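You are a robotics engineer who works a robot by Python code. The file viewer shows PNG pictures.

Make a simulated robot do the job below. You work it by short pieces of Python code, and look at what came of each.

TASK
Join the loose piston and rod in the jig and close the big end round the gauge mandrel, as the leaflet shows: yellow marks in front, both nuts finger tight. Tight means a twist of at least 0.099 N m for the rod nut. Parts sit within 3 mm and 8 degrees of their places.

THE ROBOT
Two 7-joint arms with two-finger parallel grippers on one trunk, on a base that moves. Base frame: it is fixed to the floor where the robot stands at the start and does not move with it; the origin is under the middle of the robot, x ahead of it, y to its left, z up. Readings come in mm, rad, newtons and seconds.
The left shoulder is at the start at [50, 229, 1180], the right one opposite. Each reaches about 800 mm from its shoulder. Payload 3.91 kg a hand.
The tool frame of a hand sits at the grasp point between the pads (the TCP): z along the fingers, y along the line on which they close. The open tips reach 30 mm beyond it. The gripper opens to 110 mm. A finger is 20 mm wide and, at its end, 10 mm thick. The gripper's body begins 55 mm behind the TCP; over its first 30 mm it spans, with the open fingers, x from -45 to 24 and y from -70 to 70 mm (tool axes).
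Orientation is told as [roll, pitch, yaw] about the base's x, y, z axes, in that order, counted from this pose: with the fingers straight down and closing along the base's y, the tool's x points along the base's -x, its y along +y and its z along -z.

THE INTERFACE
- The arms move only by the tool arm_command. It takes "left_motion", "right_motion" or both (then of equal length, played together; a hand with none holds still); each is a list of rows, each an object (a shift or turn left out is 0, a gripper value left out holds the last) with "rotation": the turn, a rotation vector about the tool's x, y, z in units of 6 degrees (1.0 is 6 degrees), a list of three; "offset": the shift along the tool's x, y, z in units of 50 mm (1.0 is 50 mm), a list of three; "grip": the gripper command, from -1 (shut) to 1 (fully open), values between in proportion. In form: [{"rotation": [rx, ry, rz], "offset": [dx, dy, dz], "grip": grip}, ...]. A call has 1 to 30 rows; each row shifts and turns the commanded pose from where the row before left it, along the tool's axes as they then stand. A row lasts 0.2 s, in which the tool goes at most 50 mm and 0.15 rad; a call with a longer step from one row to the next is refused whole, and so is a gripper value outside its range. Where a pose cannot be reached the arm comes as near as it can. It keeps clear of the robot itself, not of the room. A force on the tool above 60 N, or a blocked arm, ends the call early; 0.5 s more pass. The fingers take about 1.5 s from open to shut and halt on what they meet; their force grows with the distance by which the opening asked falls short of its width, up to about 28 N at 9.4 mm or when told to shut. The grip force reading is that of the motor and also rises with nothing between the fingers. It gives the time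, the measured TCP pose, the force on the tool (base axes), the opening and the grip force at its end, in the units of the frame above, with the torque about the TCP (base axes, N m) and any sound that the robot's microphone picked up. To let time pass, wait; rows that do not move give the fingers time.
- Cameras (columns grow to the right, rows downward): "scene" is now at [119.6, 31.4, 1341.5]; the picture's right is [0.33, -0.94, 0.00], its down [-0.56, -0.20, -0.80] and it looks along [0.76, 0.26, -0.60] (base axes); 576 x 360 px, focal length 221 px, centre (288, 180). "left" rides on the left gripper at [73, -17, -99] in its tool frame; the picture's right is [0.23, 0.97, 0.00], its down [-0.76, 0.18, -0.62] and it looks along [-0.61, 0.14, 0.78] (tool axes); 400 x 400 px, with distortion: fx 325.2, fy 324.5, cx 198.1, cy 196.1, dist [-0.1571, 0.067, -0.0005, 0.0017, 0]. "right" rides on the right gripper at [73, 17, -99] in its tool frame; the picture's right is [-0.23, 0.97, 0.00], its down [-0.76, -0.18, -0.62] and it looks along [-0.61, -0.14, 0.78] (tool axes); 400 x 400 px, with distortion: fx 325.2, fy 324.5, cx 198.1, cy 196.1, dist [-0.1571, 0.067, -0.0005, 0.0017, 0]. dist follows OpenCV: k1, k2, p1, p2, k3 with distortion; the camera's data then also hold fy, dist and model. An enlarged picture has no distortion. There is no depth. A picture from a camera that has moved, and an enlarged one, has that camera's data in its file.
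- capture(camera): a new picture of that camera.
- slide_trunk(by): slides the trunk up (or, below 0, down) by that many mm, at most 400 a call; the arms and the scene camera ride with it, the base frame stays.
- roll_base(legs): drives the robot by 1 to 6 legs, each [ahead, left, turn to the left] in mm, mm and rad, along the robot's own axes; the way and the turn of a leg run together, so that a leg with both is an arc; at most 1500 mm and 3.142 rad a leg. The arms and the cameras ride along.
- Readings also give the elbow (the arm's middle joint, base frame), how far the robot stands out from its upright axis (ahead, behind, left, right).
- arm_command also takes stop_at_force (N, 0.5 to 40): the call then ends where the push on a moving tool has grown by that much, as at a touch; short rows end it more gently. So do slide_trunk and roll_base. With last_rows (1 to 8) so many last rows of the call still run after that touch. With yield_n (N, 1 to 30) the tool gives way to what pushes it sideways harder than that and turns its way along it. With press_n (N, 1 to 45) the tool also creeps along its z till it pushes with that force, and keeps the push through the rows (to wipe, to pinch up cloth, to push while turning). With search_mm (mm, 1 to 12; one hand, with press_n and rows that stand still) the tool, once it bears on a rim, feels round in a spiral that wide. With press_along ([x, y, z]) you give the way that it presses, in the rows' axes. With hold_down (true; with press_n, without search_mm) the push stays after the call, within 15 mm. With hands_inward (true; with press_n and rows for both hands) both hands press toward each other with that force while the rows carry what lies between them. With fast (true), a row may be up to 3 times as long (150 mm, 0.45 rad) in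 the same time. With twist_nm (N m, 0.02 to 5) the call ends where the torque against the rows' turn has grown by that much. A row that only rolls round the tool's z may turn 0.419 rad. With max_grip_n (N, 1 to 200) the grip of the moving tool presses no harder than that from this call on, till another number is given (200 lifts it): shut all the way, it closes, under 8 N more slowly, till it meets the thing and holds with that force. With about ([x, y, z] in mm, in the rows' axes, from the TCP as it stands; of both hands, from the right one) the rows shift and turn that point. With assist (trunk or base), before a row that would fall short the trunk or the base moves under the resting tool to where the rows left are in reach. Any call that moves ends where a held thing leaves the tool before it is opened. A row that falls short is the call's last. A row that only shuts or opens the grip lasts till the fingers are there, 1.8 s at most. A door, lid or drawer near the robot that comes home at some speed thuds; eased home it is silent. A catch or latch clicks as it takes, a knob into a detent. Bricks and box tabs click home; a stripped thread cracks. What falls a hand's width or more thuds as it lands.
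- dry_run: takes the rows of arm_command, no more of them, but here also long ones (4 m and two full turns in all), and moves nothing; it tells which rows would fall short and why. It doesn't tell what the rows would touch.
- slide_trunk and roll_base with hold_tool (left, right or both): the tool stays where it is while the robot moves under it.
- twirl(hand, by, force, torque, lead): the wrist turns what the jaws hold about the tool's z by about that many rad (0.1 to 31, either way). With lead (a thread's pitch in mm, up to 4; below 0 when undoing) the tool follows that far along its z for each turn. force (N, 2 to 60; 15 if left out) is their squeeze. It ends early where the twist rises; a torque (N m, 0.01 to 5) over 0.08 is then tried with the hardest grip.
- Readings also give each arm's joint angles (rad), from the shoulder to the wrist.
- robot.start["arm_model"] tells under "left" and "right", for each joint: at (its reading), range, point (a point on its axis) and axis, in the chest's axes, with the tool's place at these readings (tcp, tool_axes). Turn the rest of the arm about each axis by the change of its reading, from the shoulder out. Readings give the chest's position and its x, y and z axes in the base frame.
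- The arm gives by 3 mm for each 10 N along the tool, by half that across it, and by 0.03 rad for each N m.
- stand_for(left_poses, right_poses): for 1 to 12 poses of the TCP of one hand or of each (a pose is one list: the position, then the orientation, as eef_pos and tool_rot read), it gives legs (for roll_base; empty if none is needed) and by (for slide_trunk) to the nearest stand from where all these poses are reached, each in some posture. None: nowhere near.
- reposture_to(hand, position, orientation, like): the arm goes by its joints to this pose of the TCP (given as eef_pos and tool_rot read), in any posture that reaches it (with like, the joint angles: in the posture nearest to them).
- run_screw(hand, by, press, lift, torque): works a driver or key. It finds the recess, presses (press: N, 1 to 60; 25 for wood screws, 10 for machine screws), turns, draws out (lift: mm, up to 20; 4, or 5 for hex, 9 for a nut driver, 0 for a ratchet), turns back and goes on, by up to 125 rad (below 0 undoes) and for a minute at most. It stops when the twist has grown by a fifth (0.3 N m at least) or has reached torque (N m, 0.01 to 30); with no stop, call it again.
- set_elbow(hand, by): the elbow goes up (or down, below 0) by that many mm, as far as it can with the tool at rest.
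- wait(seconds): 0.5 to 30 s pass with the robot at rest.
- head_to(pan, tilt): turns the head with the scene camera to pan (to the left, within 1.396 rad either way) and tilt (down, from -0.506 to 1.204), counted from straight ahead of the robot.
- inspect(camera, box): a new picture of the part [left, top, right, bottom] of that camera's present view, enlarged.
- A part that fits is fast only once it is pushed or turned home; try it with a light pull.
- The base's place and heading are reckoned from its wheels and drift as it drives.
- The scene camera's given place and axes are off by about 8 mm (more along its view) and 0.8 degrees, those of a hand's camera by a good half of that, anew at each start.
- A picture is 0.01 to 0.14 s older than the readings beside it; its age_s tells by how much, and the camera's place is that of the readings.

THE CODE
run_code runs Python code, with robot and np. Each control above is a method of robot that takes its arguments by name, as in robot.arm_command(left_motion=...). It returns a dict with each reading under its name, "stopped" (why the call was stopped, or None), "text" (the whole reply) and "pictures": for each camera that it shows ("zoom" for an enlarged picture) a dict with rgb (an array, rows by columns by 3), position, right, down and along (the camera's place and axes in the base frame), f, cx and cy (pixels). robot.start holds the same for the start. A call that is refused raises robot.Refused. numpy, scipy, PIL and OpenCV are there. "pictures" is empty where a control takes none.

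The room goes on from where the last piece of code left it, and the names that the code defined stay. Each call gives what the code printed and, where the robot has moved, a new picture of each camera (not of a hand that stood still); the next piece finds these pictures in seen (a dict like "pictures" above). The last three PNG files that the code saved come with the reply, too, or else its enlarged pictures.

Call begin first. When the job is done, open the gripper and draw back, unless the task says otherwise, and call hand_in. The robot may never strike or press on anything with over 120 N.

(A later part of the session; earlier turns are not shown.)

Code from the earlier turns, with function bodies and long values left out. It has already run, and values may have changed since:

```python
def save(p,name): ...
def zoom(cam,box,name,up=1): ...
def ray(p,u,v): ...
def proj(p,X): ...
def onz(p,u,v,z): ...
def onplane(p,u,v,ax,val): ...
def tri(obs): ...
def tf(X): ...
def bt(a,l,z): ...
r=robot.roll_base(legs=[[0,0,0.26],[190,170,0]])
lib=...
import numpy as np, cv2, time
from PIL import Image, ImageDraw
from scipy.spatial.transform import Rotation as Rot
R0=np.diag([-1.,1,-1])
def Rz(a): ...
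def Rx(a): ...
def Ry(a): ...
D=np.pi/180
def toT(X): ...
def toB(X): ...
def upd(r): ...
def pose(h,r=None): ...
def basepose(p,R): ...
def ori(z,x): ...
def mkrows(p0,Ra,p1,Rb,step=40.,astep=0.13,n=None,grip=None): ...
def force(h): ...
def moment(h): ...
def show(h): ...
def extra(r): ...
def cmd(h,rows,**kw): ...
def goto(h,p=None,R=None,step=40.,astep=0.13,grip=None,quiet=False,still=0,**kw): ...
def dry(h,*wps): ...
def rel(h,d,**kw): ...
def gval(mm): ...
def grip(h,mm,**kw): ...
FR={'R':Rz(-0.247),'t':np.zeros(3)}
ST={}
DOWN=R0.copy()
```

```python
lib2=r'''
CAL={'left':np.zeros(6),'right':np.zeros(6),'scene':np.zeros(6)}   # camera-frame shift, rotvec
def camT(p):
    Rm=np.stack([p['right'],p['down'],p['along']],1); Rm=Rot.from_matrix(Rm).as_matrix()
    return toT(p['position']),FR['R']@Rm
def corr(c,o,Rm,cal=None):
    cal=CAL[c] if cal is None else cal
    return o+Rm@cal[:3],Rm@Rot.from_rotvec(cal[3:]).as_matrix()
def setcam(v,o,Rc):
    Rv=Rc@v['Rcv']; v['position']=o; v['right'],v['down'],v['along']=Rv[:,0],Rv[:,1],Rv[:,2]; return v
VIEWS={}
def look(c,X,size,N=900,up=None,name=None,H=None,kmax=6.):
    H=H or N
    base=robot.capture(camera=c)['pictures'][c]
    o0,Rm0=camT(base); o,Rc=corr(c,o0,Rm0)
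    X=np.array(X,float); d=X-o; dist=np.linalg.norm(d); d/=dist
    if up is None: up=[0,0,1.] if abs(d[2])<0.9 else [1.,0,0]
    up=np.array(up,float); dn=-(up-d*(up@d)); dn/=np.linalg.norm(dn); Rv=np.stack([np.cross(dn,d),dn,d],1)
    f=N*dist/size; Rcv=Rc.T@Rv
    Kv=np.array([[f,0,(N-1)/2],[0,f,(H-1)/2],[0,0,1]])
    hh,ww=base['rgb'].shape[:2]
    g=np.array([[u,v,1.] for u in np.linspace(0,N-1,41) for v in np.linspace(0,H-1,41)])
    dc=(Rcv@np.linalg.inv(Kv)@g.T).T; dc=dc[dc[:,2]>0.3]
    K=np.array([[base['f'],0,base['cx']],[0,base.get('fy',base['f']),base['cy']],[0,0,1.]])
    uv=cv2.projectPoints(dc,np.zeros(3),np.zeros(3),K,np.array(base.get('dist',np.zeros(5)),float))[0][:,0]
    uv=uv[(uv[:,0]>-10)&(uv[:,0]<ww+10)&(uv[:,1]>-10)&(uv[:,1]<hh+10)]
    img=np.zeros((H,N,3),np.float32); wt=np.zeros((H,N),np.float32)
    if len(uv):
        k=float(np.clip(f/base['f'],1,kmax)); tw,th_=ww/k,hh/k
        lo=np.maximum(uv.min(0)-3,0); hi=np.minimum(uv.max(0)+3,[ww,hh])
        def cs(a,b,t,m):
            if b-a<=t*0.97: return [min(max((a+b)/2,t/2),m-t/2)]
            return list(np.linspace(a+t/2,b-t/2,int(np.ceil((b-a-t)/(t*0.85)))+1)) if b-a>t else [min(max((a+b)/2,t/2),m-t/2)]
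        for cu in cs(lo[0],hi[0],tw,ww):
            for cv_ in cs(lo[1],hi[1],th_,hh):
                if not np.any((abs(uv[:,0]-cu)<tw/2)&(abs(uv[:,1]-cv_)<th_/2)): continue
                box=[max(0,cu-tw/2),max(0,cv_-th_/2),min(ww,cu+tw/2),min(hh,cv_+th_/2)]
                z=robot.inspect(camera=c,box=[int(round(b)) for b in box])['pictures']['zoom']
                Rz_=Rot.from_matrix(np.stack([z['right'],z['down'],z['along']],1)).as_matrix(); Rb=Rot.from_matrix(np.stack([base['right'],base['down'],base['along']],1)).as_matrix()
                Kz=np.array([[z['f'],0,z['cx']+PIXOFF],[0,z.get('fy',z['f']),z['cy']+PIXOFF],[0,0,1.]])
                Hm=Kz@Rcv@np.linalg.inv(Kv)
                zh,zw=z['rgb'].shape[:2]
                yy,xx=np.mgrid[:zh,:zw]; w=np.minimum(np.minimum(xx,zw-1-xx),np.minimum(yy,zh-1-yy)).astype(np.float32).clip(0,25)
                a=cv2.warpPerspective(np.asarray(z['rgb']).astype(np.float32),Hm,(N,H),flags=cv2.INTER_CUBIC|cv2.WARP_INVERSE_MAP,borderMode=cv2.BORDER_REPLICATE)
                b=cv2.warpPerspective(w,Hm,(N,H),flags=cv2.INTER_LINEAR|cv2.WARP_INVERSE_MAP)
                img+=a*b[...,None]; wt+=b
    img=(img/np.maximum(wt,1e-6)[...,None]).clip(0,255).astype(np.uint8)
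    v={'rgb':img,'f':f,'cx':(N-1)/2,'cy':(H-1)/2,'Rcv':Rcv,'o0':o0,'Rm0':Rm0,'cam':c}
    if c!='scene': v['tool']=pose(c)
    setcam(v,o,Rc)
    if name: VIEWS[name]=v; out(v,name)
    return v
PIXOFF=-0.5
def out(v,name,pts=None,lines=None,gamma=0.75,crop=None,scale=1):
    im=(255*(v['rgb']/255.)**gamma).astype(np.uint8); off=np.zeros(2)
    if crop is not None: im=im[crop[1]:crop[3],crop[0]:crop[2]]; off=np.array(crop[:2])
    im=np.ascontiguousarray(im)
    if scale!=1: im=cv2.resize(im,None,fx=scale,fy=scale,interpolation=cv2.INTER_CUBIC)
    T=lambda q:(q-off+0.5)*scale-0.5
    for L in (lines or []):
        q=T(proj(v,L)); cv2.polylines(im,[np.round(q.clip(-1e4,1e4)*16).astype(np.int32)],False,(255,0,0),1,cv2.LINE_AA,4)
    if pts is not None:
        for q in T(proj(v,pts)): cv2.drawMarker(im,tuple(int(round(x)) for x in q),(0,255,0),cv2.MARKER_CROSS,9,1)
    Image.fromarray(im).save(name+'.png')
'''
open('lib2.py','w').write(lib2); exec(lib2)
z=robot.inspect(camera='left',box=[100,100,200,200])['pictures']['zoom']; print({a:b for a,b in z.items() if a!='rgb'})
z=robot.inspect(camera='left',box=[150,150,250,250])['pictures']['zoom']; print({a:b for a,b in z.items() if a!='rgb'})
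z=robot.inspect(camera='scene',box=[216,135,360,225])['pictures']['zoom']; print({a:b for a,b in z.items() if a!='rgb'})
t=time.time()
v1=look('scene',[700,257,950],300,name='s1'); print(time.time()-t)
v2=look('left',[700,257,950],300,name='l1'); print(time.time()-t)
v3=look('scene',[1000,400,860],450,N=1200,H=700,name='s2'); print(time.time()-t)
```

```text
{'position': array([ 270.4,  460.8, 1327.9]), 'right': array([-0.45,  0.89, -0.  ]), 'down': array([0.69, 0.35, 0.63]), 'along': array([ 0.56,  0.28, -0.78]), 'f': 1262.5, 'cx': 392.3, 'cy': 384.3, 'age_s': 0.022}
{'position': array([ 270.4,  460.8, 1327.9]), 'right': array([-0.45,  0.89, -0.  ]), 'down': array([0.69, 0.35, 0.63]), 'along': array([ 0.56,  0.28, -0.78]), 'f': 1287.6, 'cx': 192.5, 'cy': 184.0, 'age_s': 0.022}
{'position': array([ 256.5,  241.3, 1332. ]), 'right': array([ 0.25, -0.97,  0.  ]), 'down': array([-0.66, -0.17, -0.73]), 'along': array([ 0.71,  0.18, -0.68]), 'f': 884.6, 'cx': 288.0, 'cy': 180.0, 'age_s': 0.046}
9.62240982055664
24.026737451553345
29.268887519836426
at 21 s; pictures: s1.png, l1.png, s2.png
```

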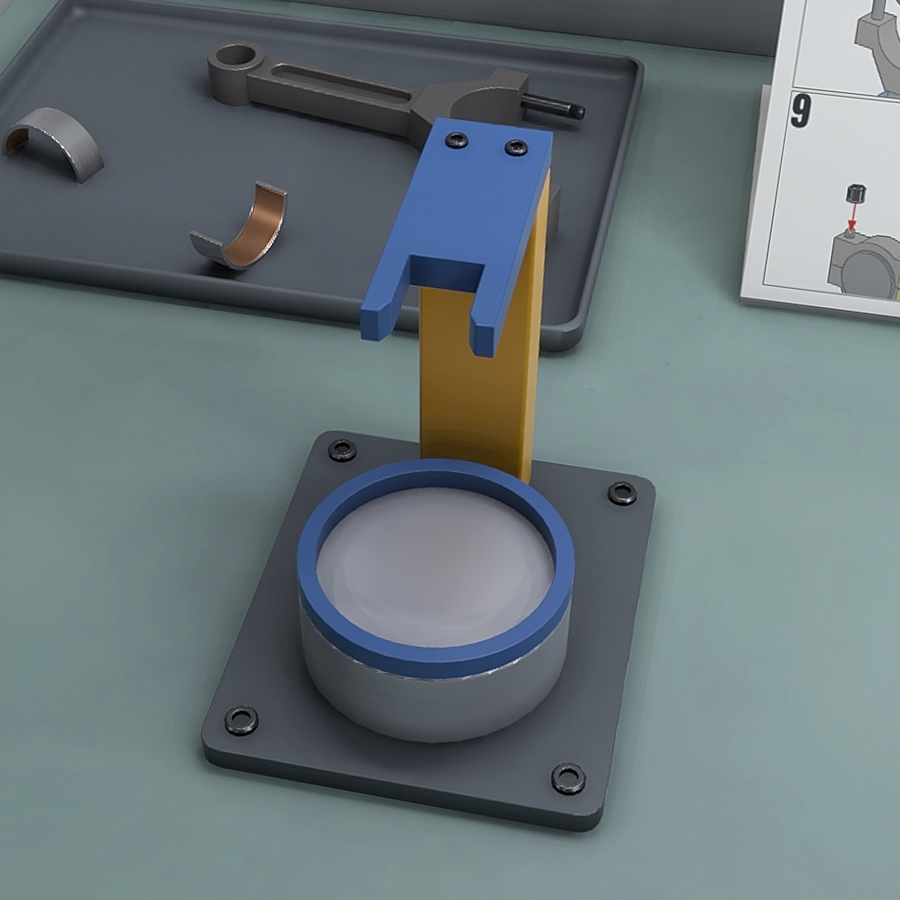

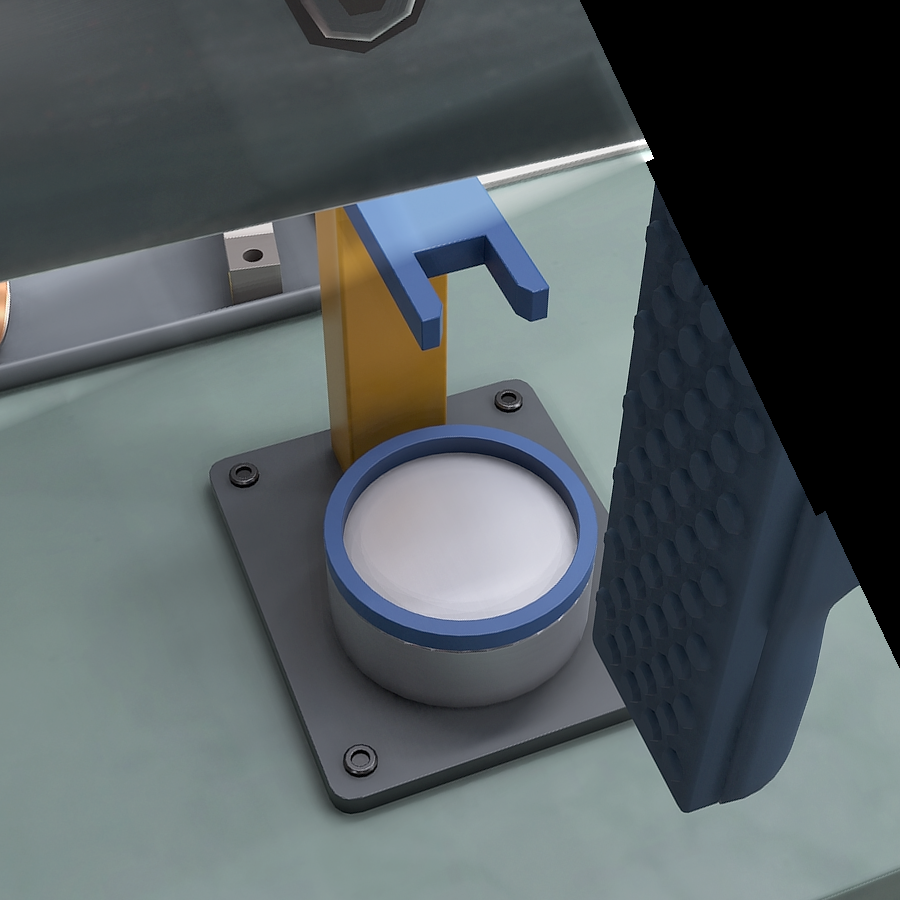

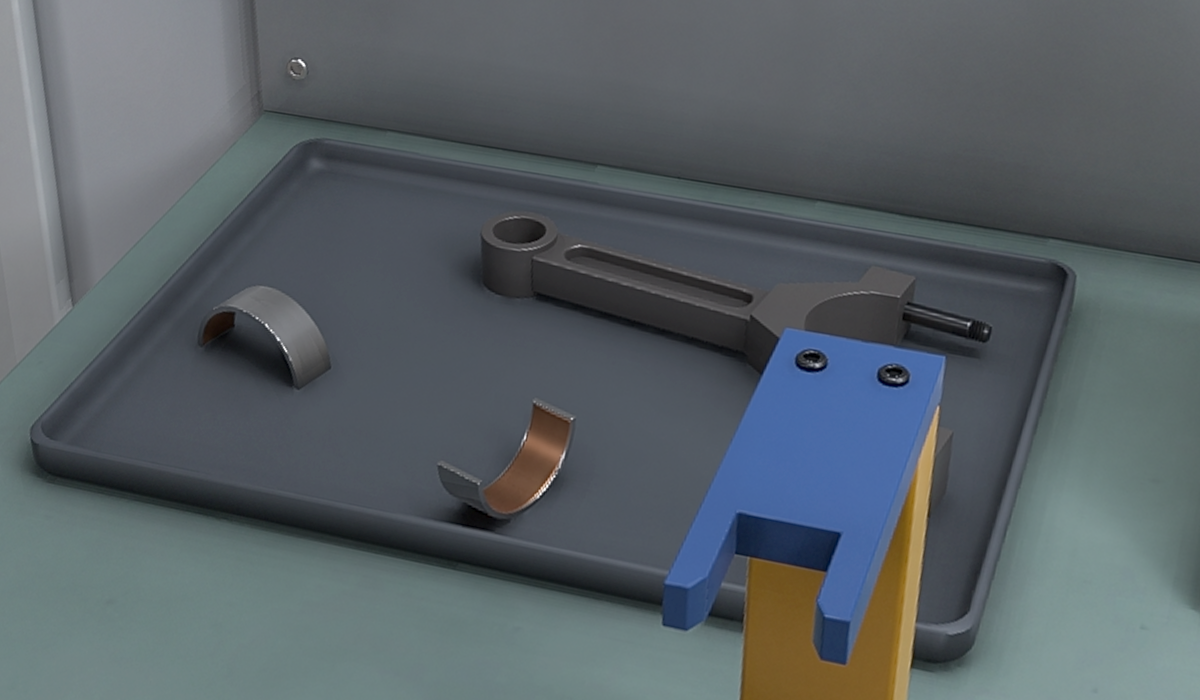

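```python
P={'FL':((241,716),(360,756)),'BL':((342,448),(244,473)),'BR':((622,490),(508,398)),'tipL':((361,307),(423,321)),'tipR':((495,326),(548,289)),'nL':((410,255),(413,253)),'nR':((485,264),(486,235)),'ring':((436,556),(461,529))}
for k,(a,b) in P.items(): print(k,tri([(v1,*a),(v2,*b)]))
print(toT(ST['chest position']))
```

```text
FL (array([634.59, 313.07, 881.  ]), [4.96, 4.96])
BL (array([770.79, 314.64, 879.75]), [4.91, 4.91])
BR (array([774.29, 202.71, 876.96]), [5.17, 5.17])
tipL (array([ 670.9 ,  275.65, 1034.41]), [3.46, 3.46])
tipR (array([ 673.16,  236.79, 1032.26]), [3.38, 3.38])
nL (array([ 700.01,  268.04, 1033.3 ]), [3.79, 3.79])
nR (array([ 700.05,  245.14, 1033.46]), [3.67, 3.67])
ring (array([686.81, 257.4 , 917.27]), [4.05, 4.05])
[ 187.19  170.61 1180.6 ]
at 21 s; pictures: none, as the robot has not moved
```

```python
lib3=r'''
def boxpts(x,y,z,s=8.):
    ax=[np.linspace(a,b,max(2,int(abs(b-a)/s)+1)) for a,b in (x,y,z)]
    G=np.stack(np.meshgrid(*ax,indexing='ij'),-1)
    m=np.zeros(G.shape[:3],bool); m[[0,-1]]=True; m[:,[0,-1]]=True; m[:,:,[0,-1]]=True
    return G[m]
def gripper_pts(h,gap):
    g=gap/2; sy=-17 if h=='left' else 17
    P={'f+':np.vstack([boxpts((-10,10),(g,g+10),(0,30),4),boxpts((-12,12),(g,g+16),(-55,0),4)])}
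    P['f-']=P['f+']*[1,-1,1]
    P['body']=boxpts((-45,24),(-70,70),(-85,-55),6)
    P['wrist']=boxpts((-50,50),(-55,55),(-240,-85),10)
    P['cam']=boxpts((45,105),(sy-32,sy+32),(-140,-78),8)
    return P
ENV={}
def dbox(P,b):
    if b[0]=='cyl':
        _,cx,cy,r,z0,z1=b; q=np.stack([np.hypot(P[:,0]-cx,P[:,1]-cy)-r,np.maximum(z0-P[:,2],P[:,2]-z1)],1)
    else:
        lo,hi=np.array(b[0],float),np.array(b[1],float); q=np.maximum(lo-P,P-hi)
    return np.linalg.norm(np.maximum(q,0),axis=1)+np.minimum(q.max(1),0)
def clear(h,p,R,gap=None,skip=(),top=3):
    gap=ST[h+'_finger_gap'] if gap is None else gap
    res=[]
    for n,P in gripper_pts(h,gap).items():
        W=P@R.T+p
        for e,b in ENV.items():
            if e in skip: continue
            res.append((round(float(dbox(W,b).min()),1),n,e))
    return sorted(res)[:top]
def pathclear(h,p0,Ra,p1,Rb,gap=None,skip=(),n=12):
    rv=Rot.from_matrix(Ra.T@Rb).as_rotvec()
    return min(clear(h,p0+(np.array(p1)-p0)*t,Ra@Rot.from_rotvec(rv*t).as_matrix(),gap,skip)[0] for t in np.linspace(0,1,n))
def viewpose(h,X,R,dist,uv=(190,125)):
    o,Rm=HE[h]; d=Rm@np.array([(uv[0]-198)/325,(uv[1]-196)/325,1]); d/=np.linalg.norm(d)
    return np.array(X,float)-R@(o+d*dist)
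def O(yaw=0,tilt=0,az=0):
    # tool down, turned by yaw, then leaned by tilt so that the fingers point toward azimuth az (degrees)
    return Rz(az*D)@Ry(-tilt*D)@Rz(-az*D)@Rz(yaw*D)@R0
LOG=[]
def mv(h,p=None,R=None,step=35.,astep=0.12,still=2,quiet=False,grip=None,check=None,skip=(),**kw):
    p0,Ra=CMD[h]; p=p0 if p is None else np.array(p,float); R=Ra if R is None else R
    if check is not None:
        c=pathclear(h,p0,Ra,p,R,skip=skip)
        if c[0]<check: raise Exception('too near %s'%(c,))
    rows=mkrows(p0,Ra,p,R,step,astep,grip=grip)+[{}]*still
    ok=True
    for i in range(0,len(rows),30):
        r=upd(robot.arm_command(**{h+'_motion':rows[i:i+30]},**kw))
        for l in r['text'].split('\n'):
            if l.split(':')[0] not in robot.start and 'mean force' not in l and 'joints allow' not in l: print('   >',l)
        if r['stopped']: print('STOPPED',r['stopped']); ok=False; break
    p1,R1=pose(h); e=p1-p; er=Rot.from_matrix(R1@R.T).as_rotvec()/D
    if ok and np.linalg.norm(e)<12 and np.linalg.norm(er)<3: CMD[h]=(p,R)
    else: CMD[h]=(p1,R1); print('   CMD reset to reading')
    LOG.append((h,p,R,p1,R1))
    mf=r.get(h+'_mean force'); F=FR['R']@np.array(mf) if (mf is not None and ok and still>=2) else force(h)
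    if not quiet: print(h,'p',p1.round(1),'err',e.round(1),'rerr',er.round(2),'F',F.round(1),'M',moment(h).round(2),'gap',ST[h+'_finger_gap'],'q',np.array(ST[h+'_joint angles']).round(2),'elb',toT(ST[h+'_elbow']).round(0))
    return r
def dryc(h,*wps):
    p0,Ra=CMD[h]; rows=[]
    for p,R in wps:
        R=Ra if R is None else R
        rows+=mkrows(p0,Ra,p,R,n=max(1,min(6,30//len(wps)))); p0,Ra=np.array(p,float),R
    q=robot.dry_run(**{h+'_motion':rows}); print(q['text']); return q
'''
open('lib3.py','w').write(lib3); exec(lib3)
# nominal hand-eye from the reported data
HE={}
for h in ('left','right'):
    c=robot.capture(camera=h); o,Rm=camT(c['pictures'][h]); p,R=pose(h)
    HE[h]=(R.T@(o-p),R.T@Rm); print(h,HE[h])
CMD={h:pose(h) for h in ('left','right')}
ENV.update(table=([540,-1500,800],[1150,610,870]),nest=('cyl',688,257,52,860,925),fork=([665,232,1015],[790,282,1045]),post=([735,232,860],[790,282,1045]),
  leaflet=([925,-265,860],[1100,175,1150]),wall=([1120,-1500,800],[1200,700,2000]),piston=('cyl',615,-58,48,860,930),holder=([830,-210,860],[910,10,935]))
JC=np.array([705,257,940.])
VP=[]
for R,dist in [(O(0,0),330),(O(0,30,0),330),(O(-40,10,-40),330),(O(60,0),330),(O(120,0),330),(O(180,0),330),(O(180,40,0),330),(O(180,65,-30),300),(O(120,45,-60),320)]:
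    p=viewpose('left',JC,R,dist); VP.append((p,R)); print(p,clear('left',p,R))
dryc('left',*VP)
```

```text
left (array([ 73.76, -18.32, -99.09]), array([[ 0.23, -0.76, -0.61],
       [ 0.97,  0.18,  0.14],
       [-0.  , -0.62,  0.78]]))
right (array([ 73.43,  14.82, -98.01]), array([[-0.23, -0.76, -0.61],
       [ 0.97, -0.18, -0.14],
       [ 0.  , -0.62,  0.78]]))
[ 635.23  250.06 1136.99] [(69.0, 'f+', 'fork'), (74.8, 'f-', 'fork'), (111.5, 'f+', 'post')]
[ 546.08  250.06 1075.71] [(98.5, 'f+', 'fork'), (102.6, 'f-', 'fork'), (147.4, 'body', 'fork')]
[ 621.7   317.83 1121.88] [(83.1, 'f-', 'fork'), (84.1, 'f+', 'fork'), (107.2, 'f+', 'post')]
[ 676.13  193.11 1136.99] [(69.6, 'f+', 'fork'), (84.7, 'f-', 'fork'), (84.9, 'f-', 'post')]
[ 745.9   200.05 1136.99] [(62.0, 'f-', 'fork'), (62.0, 'f-', 'post'), (80.1, 'f+', 'fork')]
[ 774.77  263.94 1136.99] [(66.1, 'f+', 'fork'), (66.1, 'f+', 'post'), (72.2, 'f-', 'fork')]
[ 631.82  263.94 1135.75] [(69.0, 'f+', 'fork'), (74.8, 'f-', 'fork'), (108.8, 'f+', 'post')]
[ 604.83  352.23 1054.29] [(54.8, 'f+', 'fork'), (105.3, 'f-', 'fork'), (118.9, 'f-', 'nest')]
[ 667.    335.16 1119.21] [(61.4, 'f+', 'fork'), (81.8, 'f-', 'fork'), (82.3, 'f-', 'post')]
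left hand would fall short: row 3, 4, 5, 6, 11, 12, 13, 14, 15, 16, 17, 18, 19, 20, 24 (row 3: joint 1, 2 at its end (1 is at the shoulder); short by 54.0 mm and 0.0 rad; another posture of the arm reaches the last pose; with assist the robot looks for a place from which the rows are in reach)
at 21 s; pictures: scene
```

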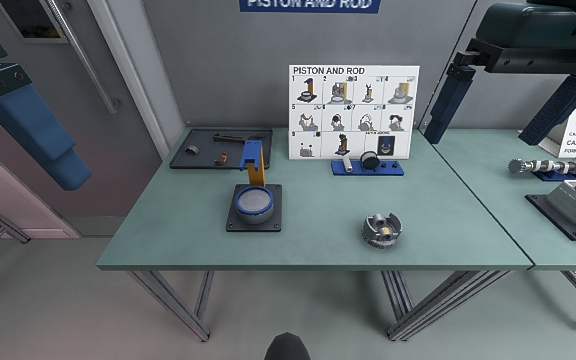

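```python
lib4=r'''
AM=robot.start['arm_model']
def _rot(a,t):
    a=a/np.linalg.norm(a); K=np.array([[0,-a[2],a[1]],[a[2],0,-a[0]],[-a[1],a[0],0]]); return np.eye(3)+np.sin(t)*K+(1-np.cos(t))*K@K
def fk(h,q,full=False):
    m=AM[h]; R=np.eye(3); t=np.zeros(3); pts=[]; axs=[]
    for i in range(7):
        a=np.array(m['axis'][i]); c=np.array(m['point'][i]); pts.append(R@c+t); axs.append(R@a)
        Ri=_rot(a,q[i]-m['at'][i]); t=t+R@(c-Ri@c); R=R@Ri
    p=R@np.array(m['tcp'])+t; Rt=R@np.array(m['tool_axes']).T
    return (p,Rt,np.array(pts),np.array(axs)) if full else (p,Rt)
def chest():
    return toT(ST['chest position']),FR['R']@np.array(ST['chest axes']).T
def ikall(h,p,R,ch=None,n=24):
    # analytic-ish sweep over the elbow's swivel; returns (margin,q,elbow) sorted
    cp,cR=ch or chest(); pc=cR.T@(np.array(p,float)-cp); Rc=cR.T@R
    lo,hi=np.array(AM[h]['range']).T
    S=np.array(AM[h]['point'][1]); W=pc-Rc[:,2]*190
    if np.linalg.norm(W-S)>615: return []
    res=[]; rng=np.random.default_rng(0)
    for k in range(n):
        q=rng.uniform(lo+0.2,hi-0.2)
        for it in range(60):
            p1,R1,pts,axs=fk(h,q,True)
            e=np.r_[(pc-p1)/300,Rot.from_matrix(Rc@R1.T).as_rotvec()]
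            J=np.vstack([np.cross(axs,p1-pts).T/300,axs.T])
            Ji=J.T@np.linalg.inv(J@J.T+1e-4*np.eye(6))
            g=-(1/(np.maximum(hi-q,0.05))**2-1/(np.maximum(q-lo,0.05))**2); g=g*0.02; g/=max(1,np.abs(g).max()/0.1)
            dq=Ji@e+((np.eye(7)-Ji@J)@g if it<50 else 0); dq/=max(1,np.abs(dq).max()/0.5)
            q=np.clip(q+dq,lo,hi)
        if np.linalg.norm(e)<3e-3:
            mg=np.minimum(q-lo,hi-q).min()
            if not any(np.abs(q-x[1]).max()<0.15 for x in res): res.append((round(mg,2),q,cR@pts[3]+cp))
    return sorted(res,key=lambda x:-x[0])
def repost(h,p,R,like=None):
    pb,eb=basepose(p,R); kw={} if like is None else {'like':[float(x) for x in like]}
    r=upd(robot.reposture_to(hand=h,position=pb,orientation=eb,**kw)); extra(r)
    if r['stopped']: print('STOPPED',r['stopped'])
    p1,R1=pose(h); CMD[h]=(np.array(p,float),R) if np.linalg.norm(p1-p)<6 else (p1,R1); show(h); print('   err',(p1-p).round(1)); return r
'''
open('lib4.py','w').write(lib4); exec(lib4)
c=robot.capture(camera='left'); print(c['text'], c.keys())
for h in ('left','right'):
    cp,cR=chest(); p,R=fk(h,ST[h+'_joint angles']); print(cR@p+cp,pose(h)[0])
for p,R in VP:
    print(p)
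    for s in ikall('left',p,R,n=10)[:3]: print('    ',s)
```

```text
taken dict_keys(['stopped', 'text', 'taken', 'pictures'])
[ 448.78  398.46 1229.61] [ 449.62  398.67 1229.5 ]
[ 559.24  -64.81 1204.27] [ 559.91  -64.55 1204.2 ]
[ 635.23  250.06 1136.99]
     (np.float64(0.45), array([ 2.1 ,  0.43, -1.8 ,  1.62, -1.1 ,  1.56, -2.02]), array([ 489.07,  512.78, 1321.93]))
     (np.float64(0.44), array([ 2.08,  0.44, -1.78,  1.62,  2.03, -1.57,  1.13]), array([ 490.85,  513.61, 1318.03]))
[ 546.08  250.06 1075.71]
     (np.float64(0.15), array([ 1.84,  0.55, -1.57,  2.37, -1.82,  1.63, -1.34]), array([ 500.24,  546.37, 1254.67]))
[ 621.7   317.83 1121.88]
     (np.float64(0.5), array([ 1.99,  0.77, -1.66,  1.9 ,  1.85, -1.5 ,  0.44]), array([ 453.33,  601.21, 1275.07]))
     (np.float64(0.32), array([ 1.88,  0.77, -1.53,  1.9 , -1.35,  1.58, -2.69]), array([ 460.94,  601.71, 1253.88]))
     (np.float64(0.13), array([-0.86,  2.43,  1.12,  1.9 ,  2.02, -1.29,  0.35]), array([ 429.82,  587.93, 1334.67]))
[ 676.13  193.11 1136.99]
     (np.float64(0.45), array([ 2.06,  0.2 , -1.83,  1.32, -1.07,  1.56, -1.05]), array([ 510.  ,  443.75, 1321.36]))
[ 745.9   200.05 1136.99]
     (np.float64(0.28), array([ 1.89,  0.08, -1.65,  0.9 , -1.29,  1.72, -0.22]), array([ 532.29,  405.48, 1275.64]))
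[ 774.77  263.94 1136.99]
[ 631.82  263.94 1135.75]
     (np.float64(0.35), array([ 1.92,  0.62, -1.56,  2.17, -1.92,  1.57,  1.55]), array([ 484.76,  563.38, 1270.77]))
     (np.float64(0.02), array([-1.02,  2.54,  1.36,  2.17, -1.83,  1.4 ,  1.6 ]), array([ 465.28,  559.06, 1317.76]))
     (np.float64(0.02), array([-1.  ,  2.54,  1.35,  2.17,  1.31, -1.39, -1.54]), array([ 463.94,  558.43, 1320.69]))
[ 604.83  352.23 1054.29]
     (np.float64(0.0), array([ 2.08,  1.32, -2.33,  2.51,  0.25, -0.63, -1.22]), array([ 322.9 ,  696.35, 1213.06]))
     (np.float64(0.0), array([ 0.19, -0.16,  0.24,  2.51, -2.59,  1.73,  0.06]), array([313.38, 355.66, 882.85]))
     (np.float64(0.0), array([ 0.13,  0.2 ,  0.11,  2.51,  0.67, -1.52, -2.78]), array([294.47, 462.37, 881.9 ]))
[ 667.    335.16 1119.21]
     (np.float64(0.56), array([ 1.08,  0.91, -0.69,  1.96, -1.57,  1.34, -0.15]), array([ 419.73,  637.51, 1100.5 ]))
     (np.float64(0.56), array([ 1.26,  1.01, -0.94,  1.96, -1.47,  1.2 , -0.16]), array([ 410.17,  653.58, 1136.72]))
     (np.float64(0.35), array([-0.7 ,  2.22,  0.72,  1.96, -0.78,  0.58, -0.52]), array([ 375.13,  639.57, 1321.22]))
at 21 s; pictures: none, as the robot has not moved
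```

```python
s=ikall('left',[560,400,1200],DOWN,n=16)
for x in s: print(x)
like=[x for x in s if x[1][0]>1 and x[1][5]>0][0][1]
repost('left',[560,400,1200],DOWN,like)
dryc('left',*VP[:5])
```

```text
(np.float64(0.28), array([ 2.43,  0.9 , -1.92,  1.91,  2.16, -1.73,  0.96]), array([ 377.06,  631.5 , 1332.4 ]))
(np.float64(0.28), array([-0.57,  2.28,  1.03,  1.91, -0.92,  1.64, -2.24]), array([ 361.51,  623.32, 1356.36]))
(np.float64(0.27), array([-0.53,  2.3 ,  0.98,  1.91,  2.25, -1.62,  0.88]), array([ 356.86,  620.04, 1363.6 ]))
(np.float64(0.26), array([ 2.39,  0.91, -1.88,  1.91, -0.99,  1.75, -2.17]), array([ 380.88,  632.98, 1326.45]))
left p [ 560.7  401.1 1199.5] z [-0.  0. -1.] x [-1.  0.  0.] F [ 0.8 -0.4 -0.4] M [0.01 0.03 0.02] gap 110.0 gf 0.0 q [ 2.31  0.92 -1.78  1.91 -1.02  1.79 -2.15] elb [ 390.  637. 1314.]
   err [ 0.7  1.1 -0.5]
every row is in reach
at 26 s; pictures: scene, left
```

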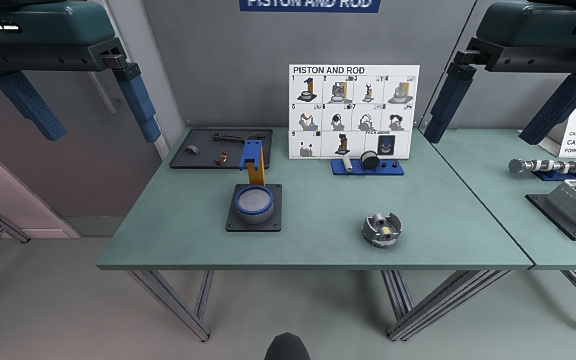

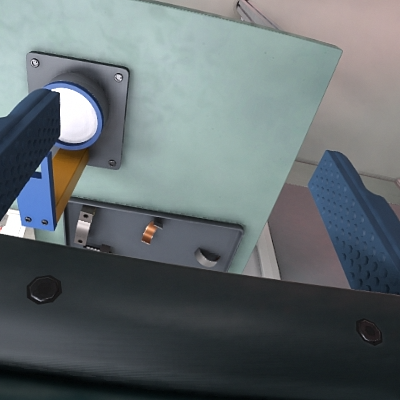

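```python
CV=[]
def calview(h,p,R,name,size=260):
    mv(h,p,R,check=40)
    v=look(h,JC,size,name=name,kmax=4); v['cmd']=CMD[h]; v['q']=list(ST[h+'_joint angles']); v['chest']=chest(); CV.append(name); return v
for i in range(3): calview('left',*VP[i],'cl%d'%i)
```

```text
left p [ 633.4  251.4 1138. ] err [-1.8  1.3  1. ] rerr [ 0.06  0.06 -0.17] F [ 0.5 -0.7 -0.1] M [0.02 0.   0.  ] gap 110.0 q [ 2.11  0.44 -1.8   1.62 -1.09  1.56 -2.02] elb [ 488.  514. 1326.]
left p [ 544.7  252.2 1075. ] err [-1.4  2.1 -0.7] rerr [-0.2  -0.2   0.17] F [-0.2 -0.1 -0.2] M [0.04 0.02 0.  ] gap 110.0 q [ 2.26  0.5  -1.94  2.38 -1.68  1.26 -1.27] elb [ 460.  531. 1352.]
left p [ 620.2  317.9 1122. ] err [-1.4  0.1  0.1] rerr [-0.31  0.15 -0.22] F [0.2 0.3 0.1] M [ 0.   -0.02 -0.01] gap 110.0 q [ 2.15  0.75 -1.86  1.91 -1.21  1.38 -2.74] elb [ 441.  598. 1308.]
at 32 s; pictures: scene, left, cl0.png, cl1.png, cl2.png
```

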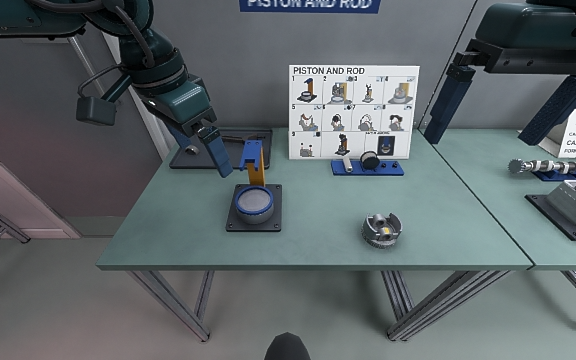

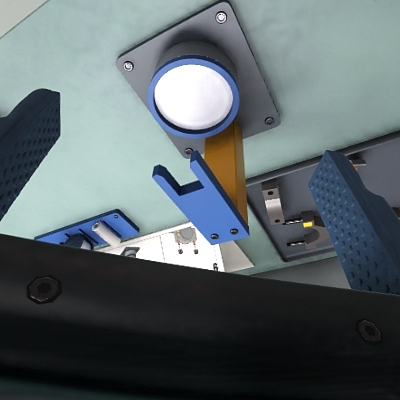

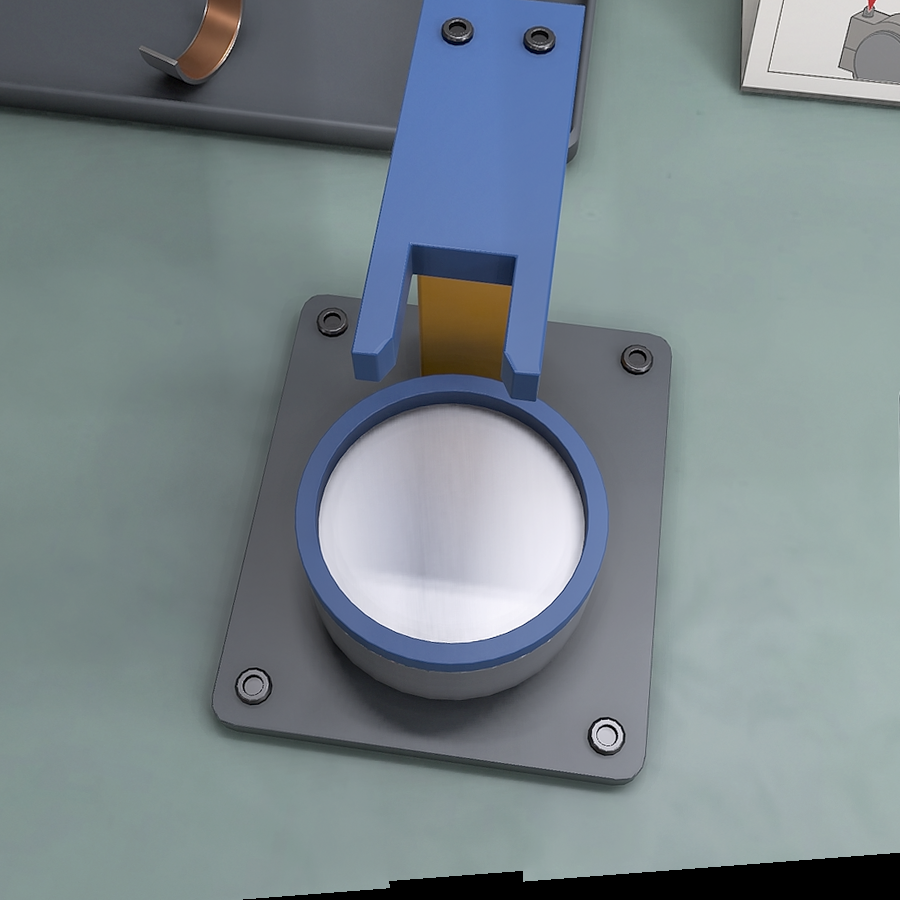

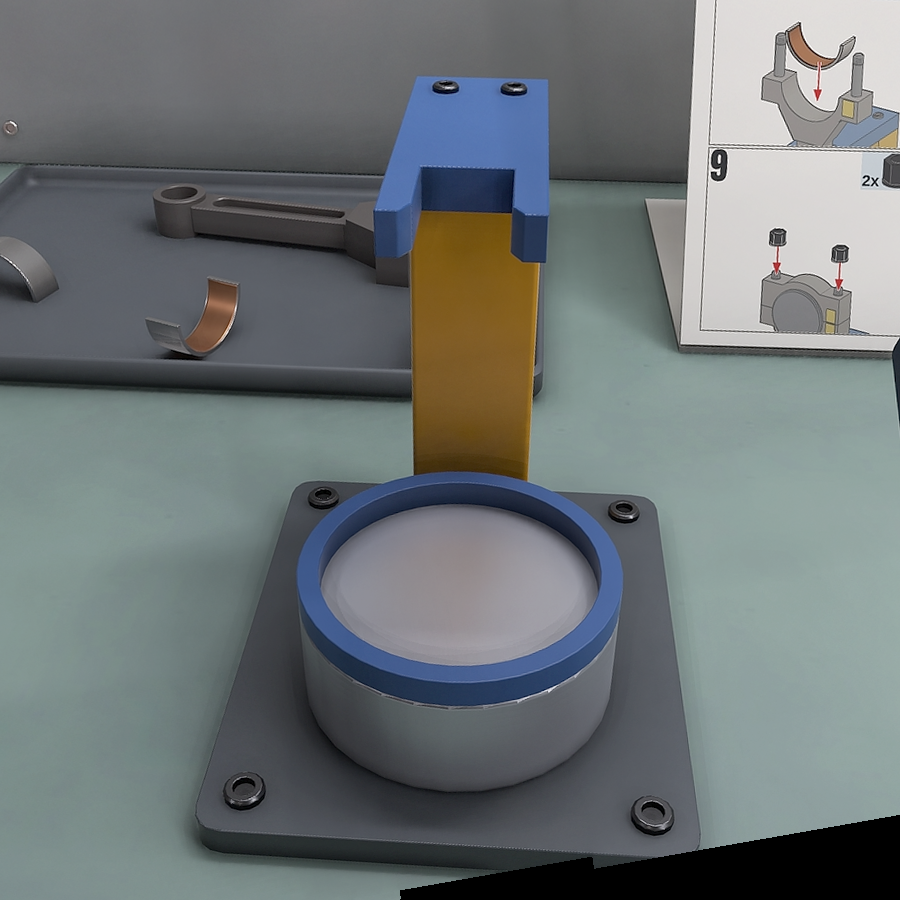

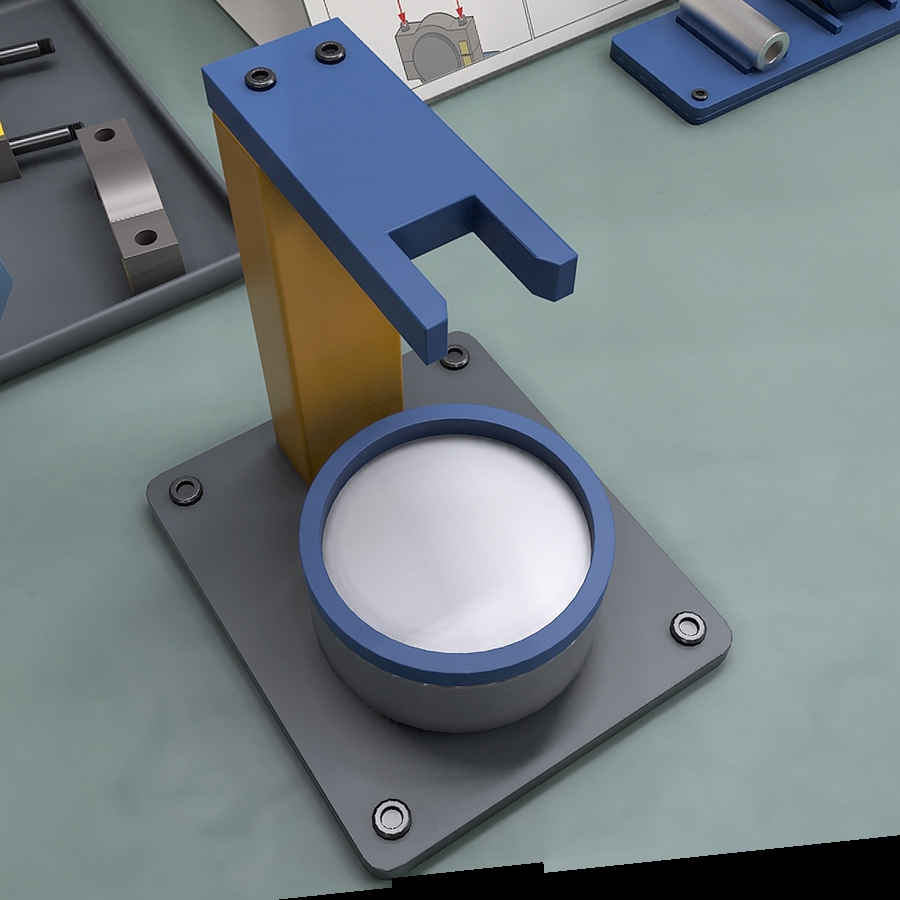

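```python
calview('left',*VP[3],'cl3',280); calview('left',*VP[4],'cl4',280)
R=O(180,20,0); p=viewpose('left',JC,R,330); dryc('left',(p,R)); calview('left',p,R,'cl5',280)
```

```text
left p [ 676.7  192.  1137. ] err [ 0.5 -1.1  0. ] rerr [0.11 0.07 0.28] F [ 0.3 -0.3  0.2] M [-0.01 -0.03  0.  ] gap 110.0 q [ 2.19  0.16 -2.02  1.32 -0.89  1.45 -1.12] elb [ 494.  430. 1351.]
left p [ 747.2  201.1 1137.4] err [1.3 1.1 0.4] rerr [-0.04  0.31  0.21] F [0.2 0.4 0.5] M [-0.01  0.03  0.01] gap 110.0 q [ 2.11  0.   -2.16  0.9  -0.79  1.52 -0.34] elb [ 508.  381. 1328.]
every row is in reach
left p [ 703.7  263.7 1148.8] err [ 0.6 -0.2 -0.2] rerr [-0.05 -0.11 -0.04] F [0.1 0.3 0.1] M [ 0.01  0.01 -0.01] gap 110.0 q [ 2.4   0.34 -2.23  1.63 -1.09  1.11  1.02] elb [ 444.  491. 1391.]
at 40 s; pictures: scene, left, cl3.png, cl4.png, cl5.png
```

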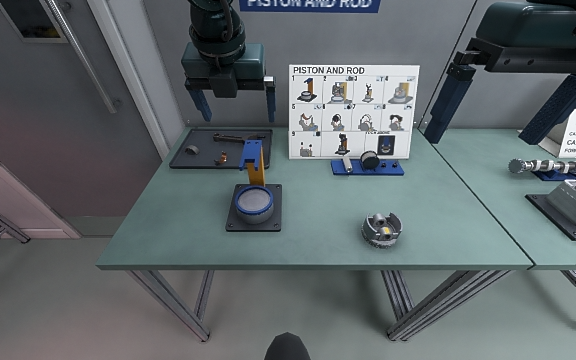

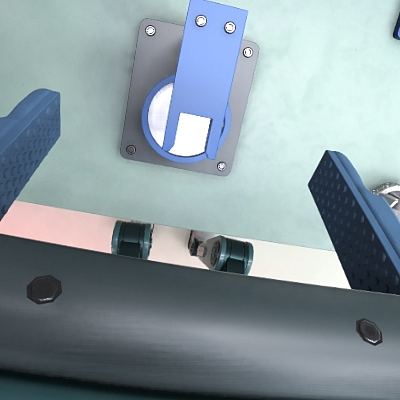

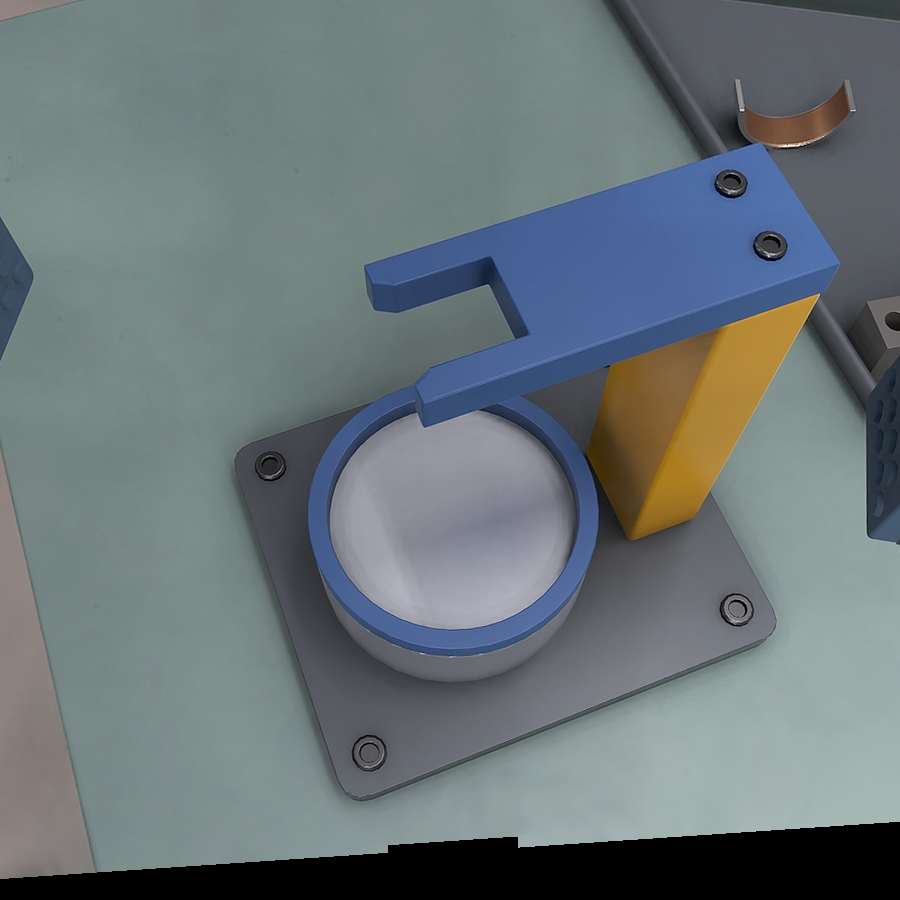

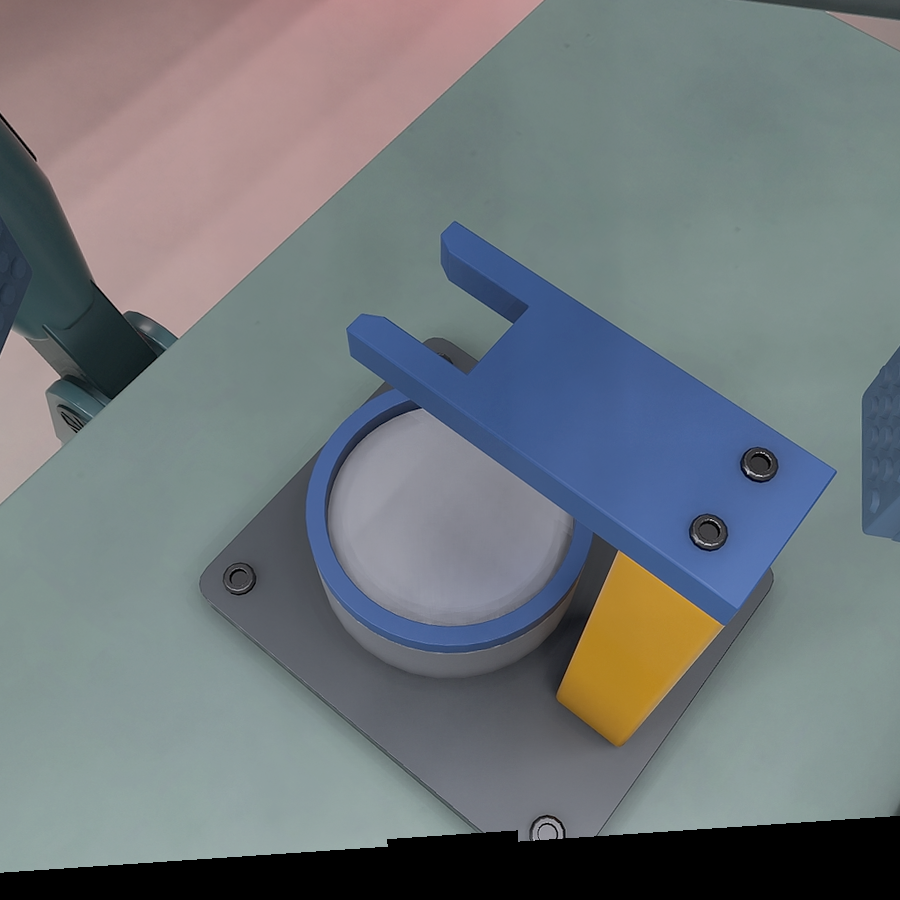

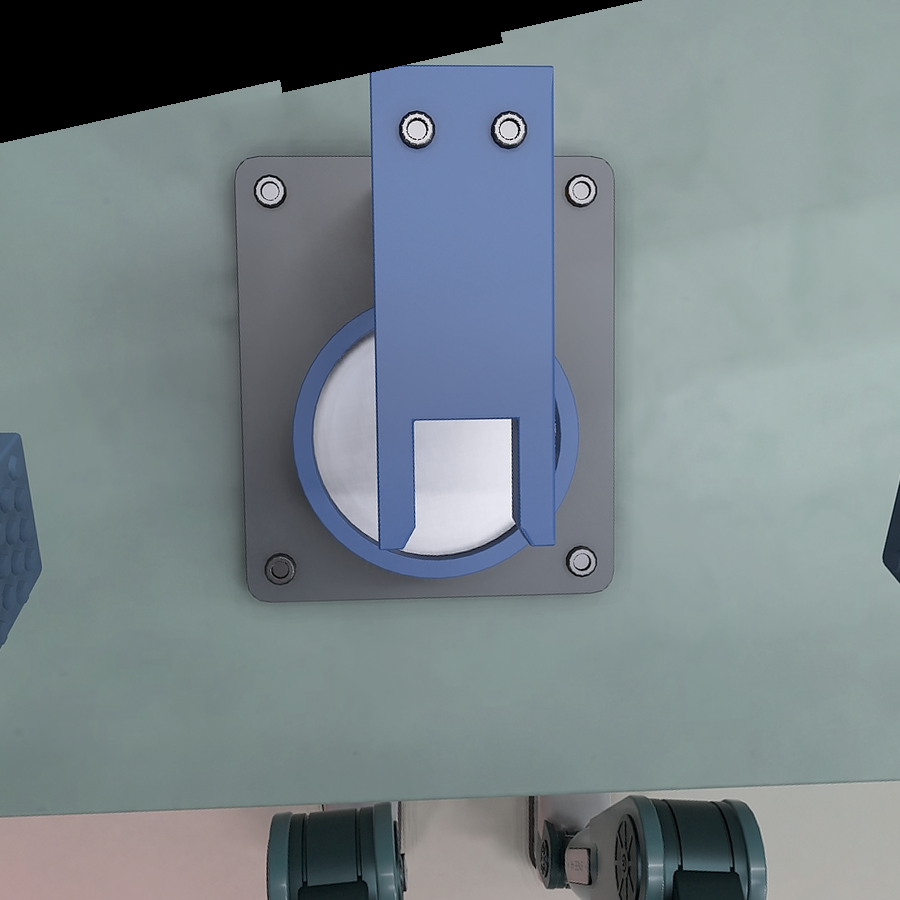

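```python
R=O(180,55,-10); p=viewpose('left',JC,R,330); R2=O(130,50,-60); p2=viewpose('left',JC,R2,330)
print(p,p2); dryc('left',(p,R),(p2,R2),([620,480,1150],O(130,30,-30)))
calview('left',p,R,'cl6',280); calview('left',p2,R2,'cl7',280)
mv('left',[620,480,1150],O(130,30,-30),check=40)
VR=[]
for R,dist in [(O(0,0),330),(O(0,30,20),330),(O(40,20,40),330),(O(-50,10,30),330),(O(-110,25,40),330),(O(-160,40,30),330),(O(-130,60,60),330)]:
    p=viewpose('right',JC,R,dist); VR.append((p,R)); print(p,clear('right',p,R))
dryc('right',*VR)
```

```text
[ 587.51  296.96 1108.28] [ 667.66  359.58 1118.33]
left hand would fall short: row 6 (row 6: joint 4 at its end (1 is at the shoulder); short by 7.0 mm and 0.035 rad; another posture of the arm reaches the last pose; with assist the robot looks for a place from which the rows are in reach)
   > left hand out of reach, approached as far as the arm can: row 6 (row 6: joint 4 at its end (1 is at the shoulder); short by 10.0 mm and 0.052 rad)
left p [ 593.7  294.3 1109.6] err [ 6.2 -2.7  1.3] rerr [0.64 2.65 0.42] F [-0.4  0.4 -0.4] M [-0.02  0.01  0.  ] gap 110.0 q [ 2.42  0.7  -2.2   2.51 -2.21  1.11  2.01] elb [ 409.  587. 1358.]
left p [ 676.7  357.7 1121.5] err [ 9.  -1.9  3.2] rerr [0.76 2.74 0.46] F [-0.4 -0.2  0.2] M [-0.03  0.01  0.  ] gap 110.0 q [ 2.07  1.11 -1.96  1.9  -1.    0.78 -0.25] elb [ 374.  669. 1248.]
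   CMD reset to reading
left p [ 631.4  478.6 1157. ] err [11.4 -1.4  7. ] rerr [0.64 2.56 0.25] F [-0.2  0.1  0.1] M [-0.   -0.02 -0.02] gap 110.0 q [ 2.38  1.27 -2.01  1.96 -1.3   1.32 -0.19] elb [ 316.  690. 1253.]
[ 637.88  283.18 1137.73] [(65.1, 'f-', 'fork'), (85.8, 'f+', 'fork'), (107.4, 'f-', 'post')]
[ 551.79  251.84 1084.18] [(93.1, 'f-', 'fork'), (100.7, 'f+', 'fork'), (143.7, 'body', 'fork')]
[ 588.05  193.04 1102.85] [(80.4, 'f-', 'fork'), (102.6, 'f+', 'fork'), (122.5, 'f-', 'post')]
[ 651.99  307.97 1137.18] [(68.9, 'f-', 'fork'), (91.3, 'f+', 'fork'), (96.3, 'f+', 'post')]
[ 683.43  253.11 1149.3 ] [(66.4, 'f-', 'fork'), (85.0, 'f+', 'fork'), (85.0, 'f+', 'post')]
[ 654.48  184.61 1131.04] [(66.5, 'f-', 'fork'), (103.6, 'f+', 'fork'), (107.9, 'f-', 'post')]
[ 667.19  116.64 1092.17] [(79.2, 'f-', 'fork'), (121.9, 'f-', 'post'), (124.9, 'f+', 'fork')]
every row is in reach
at 45 s; pictures: scene, left, cl6.png, cl7.png
```

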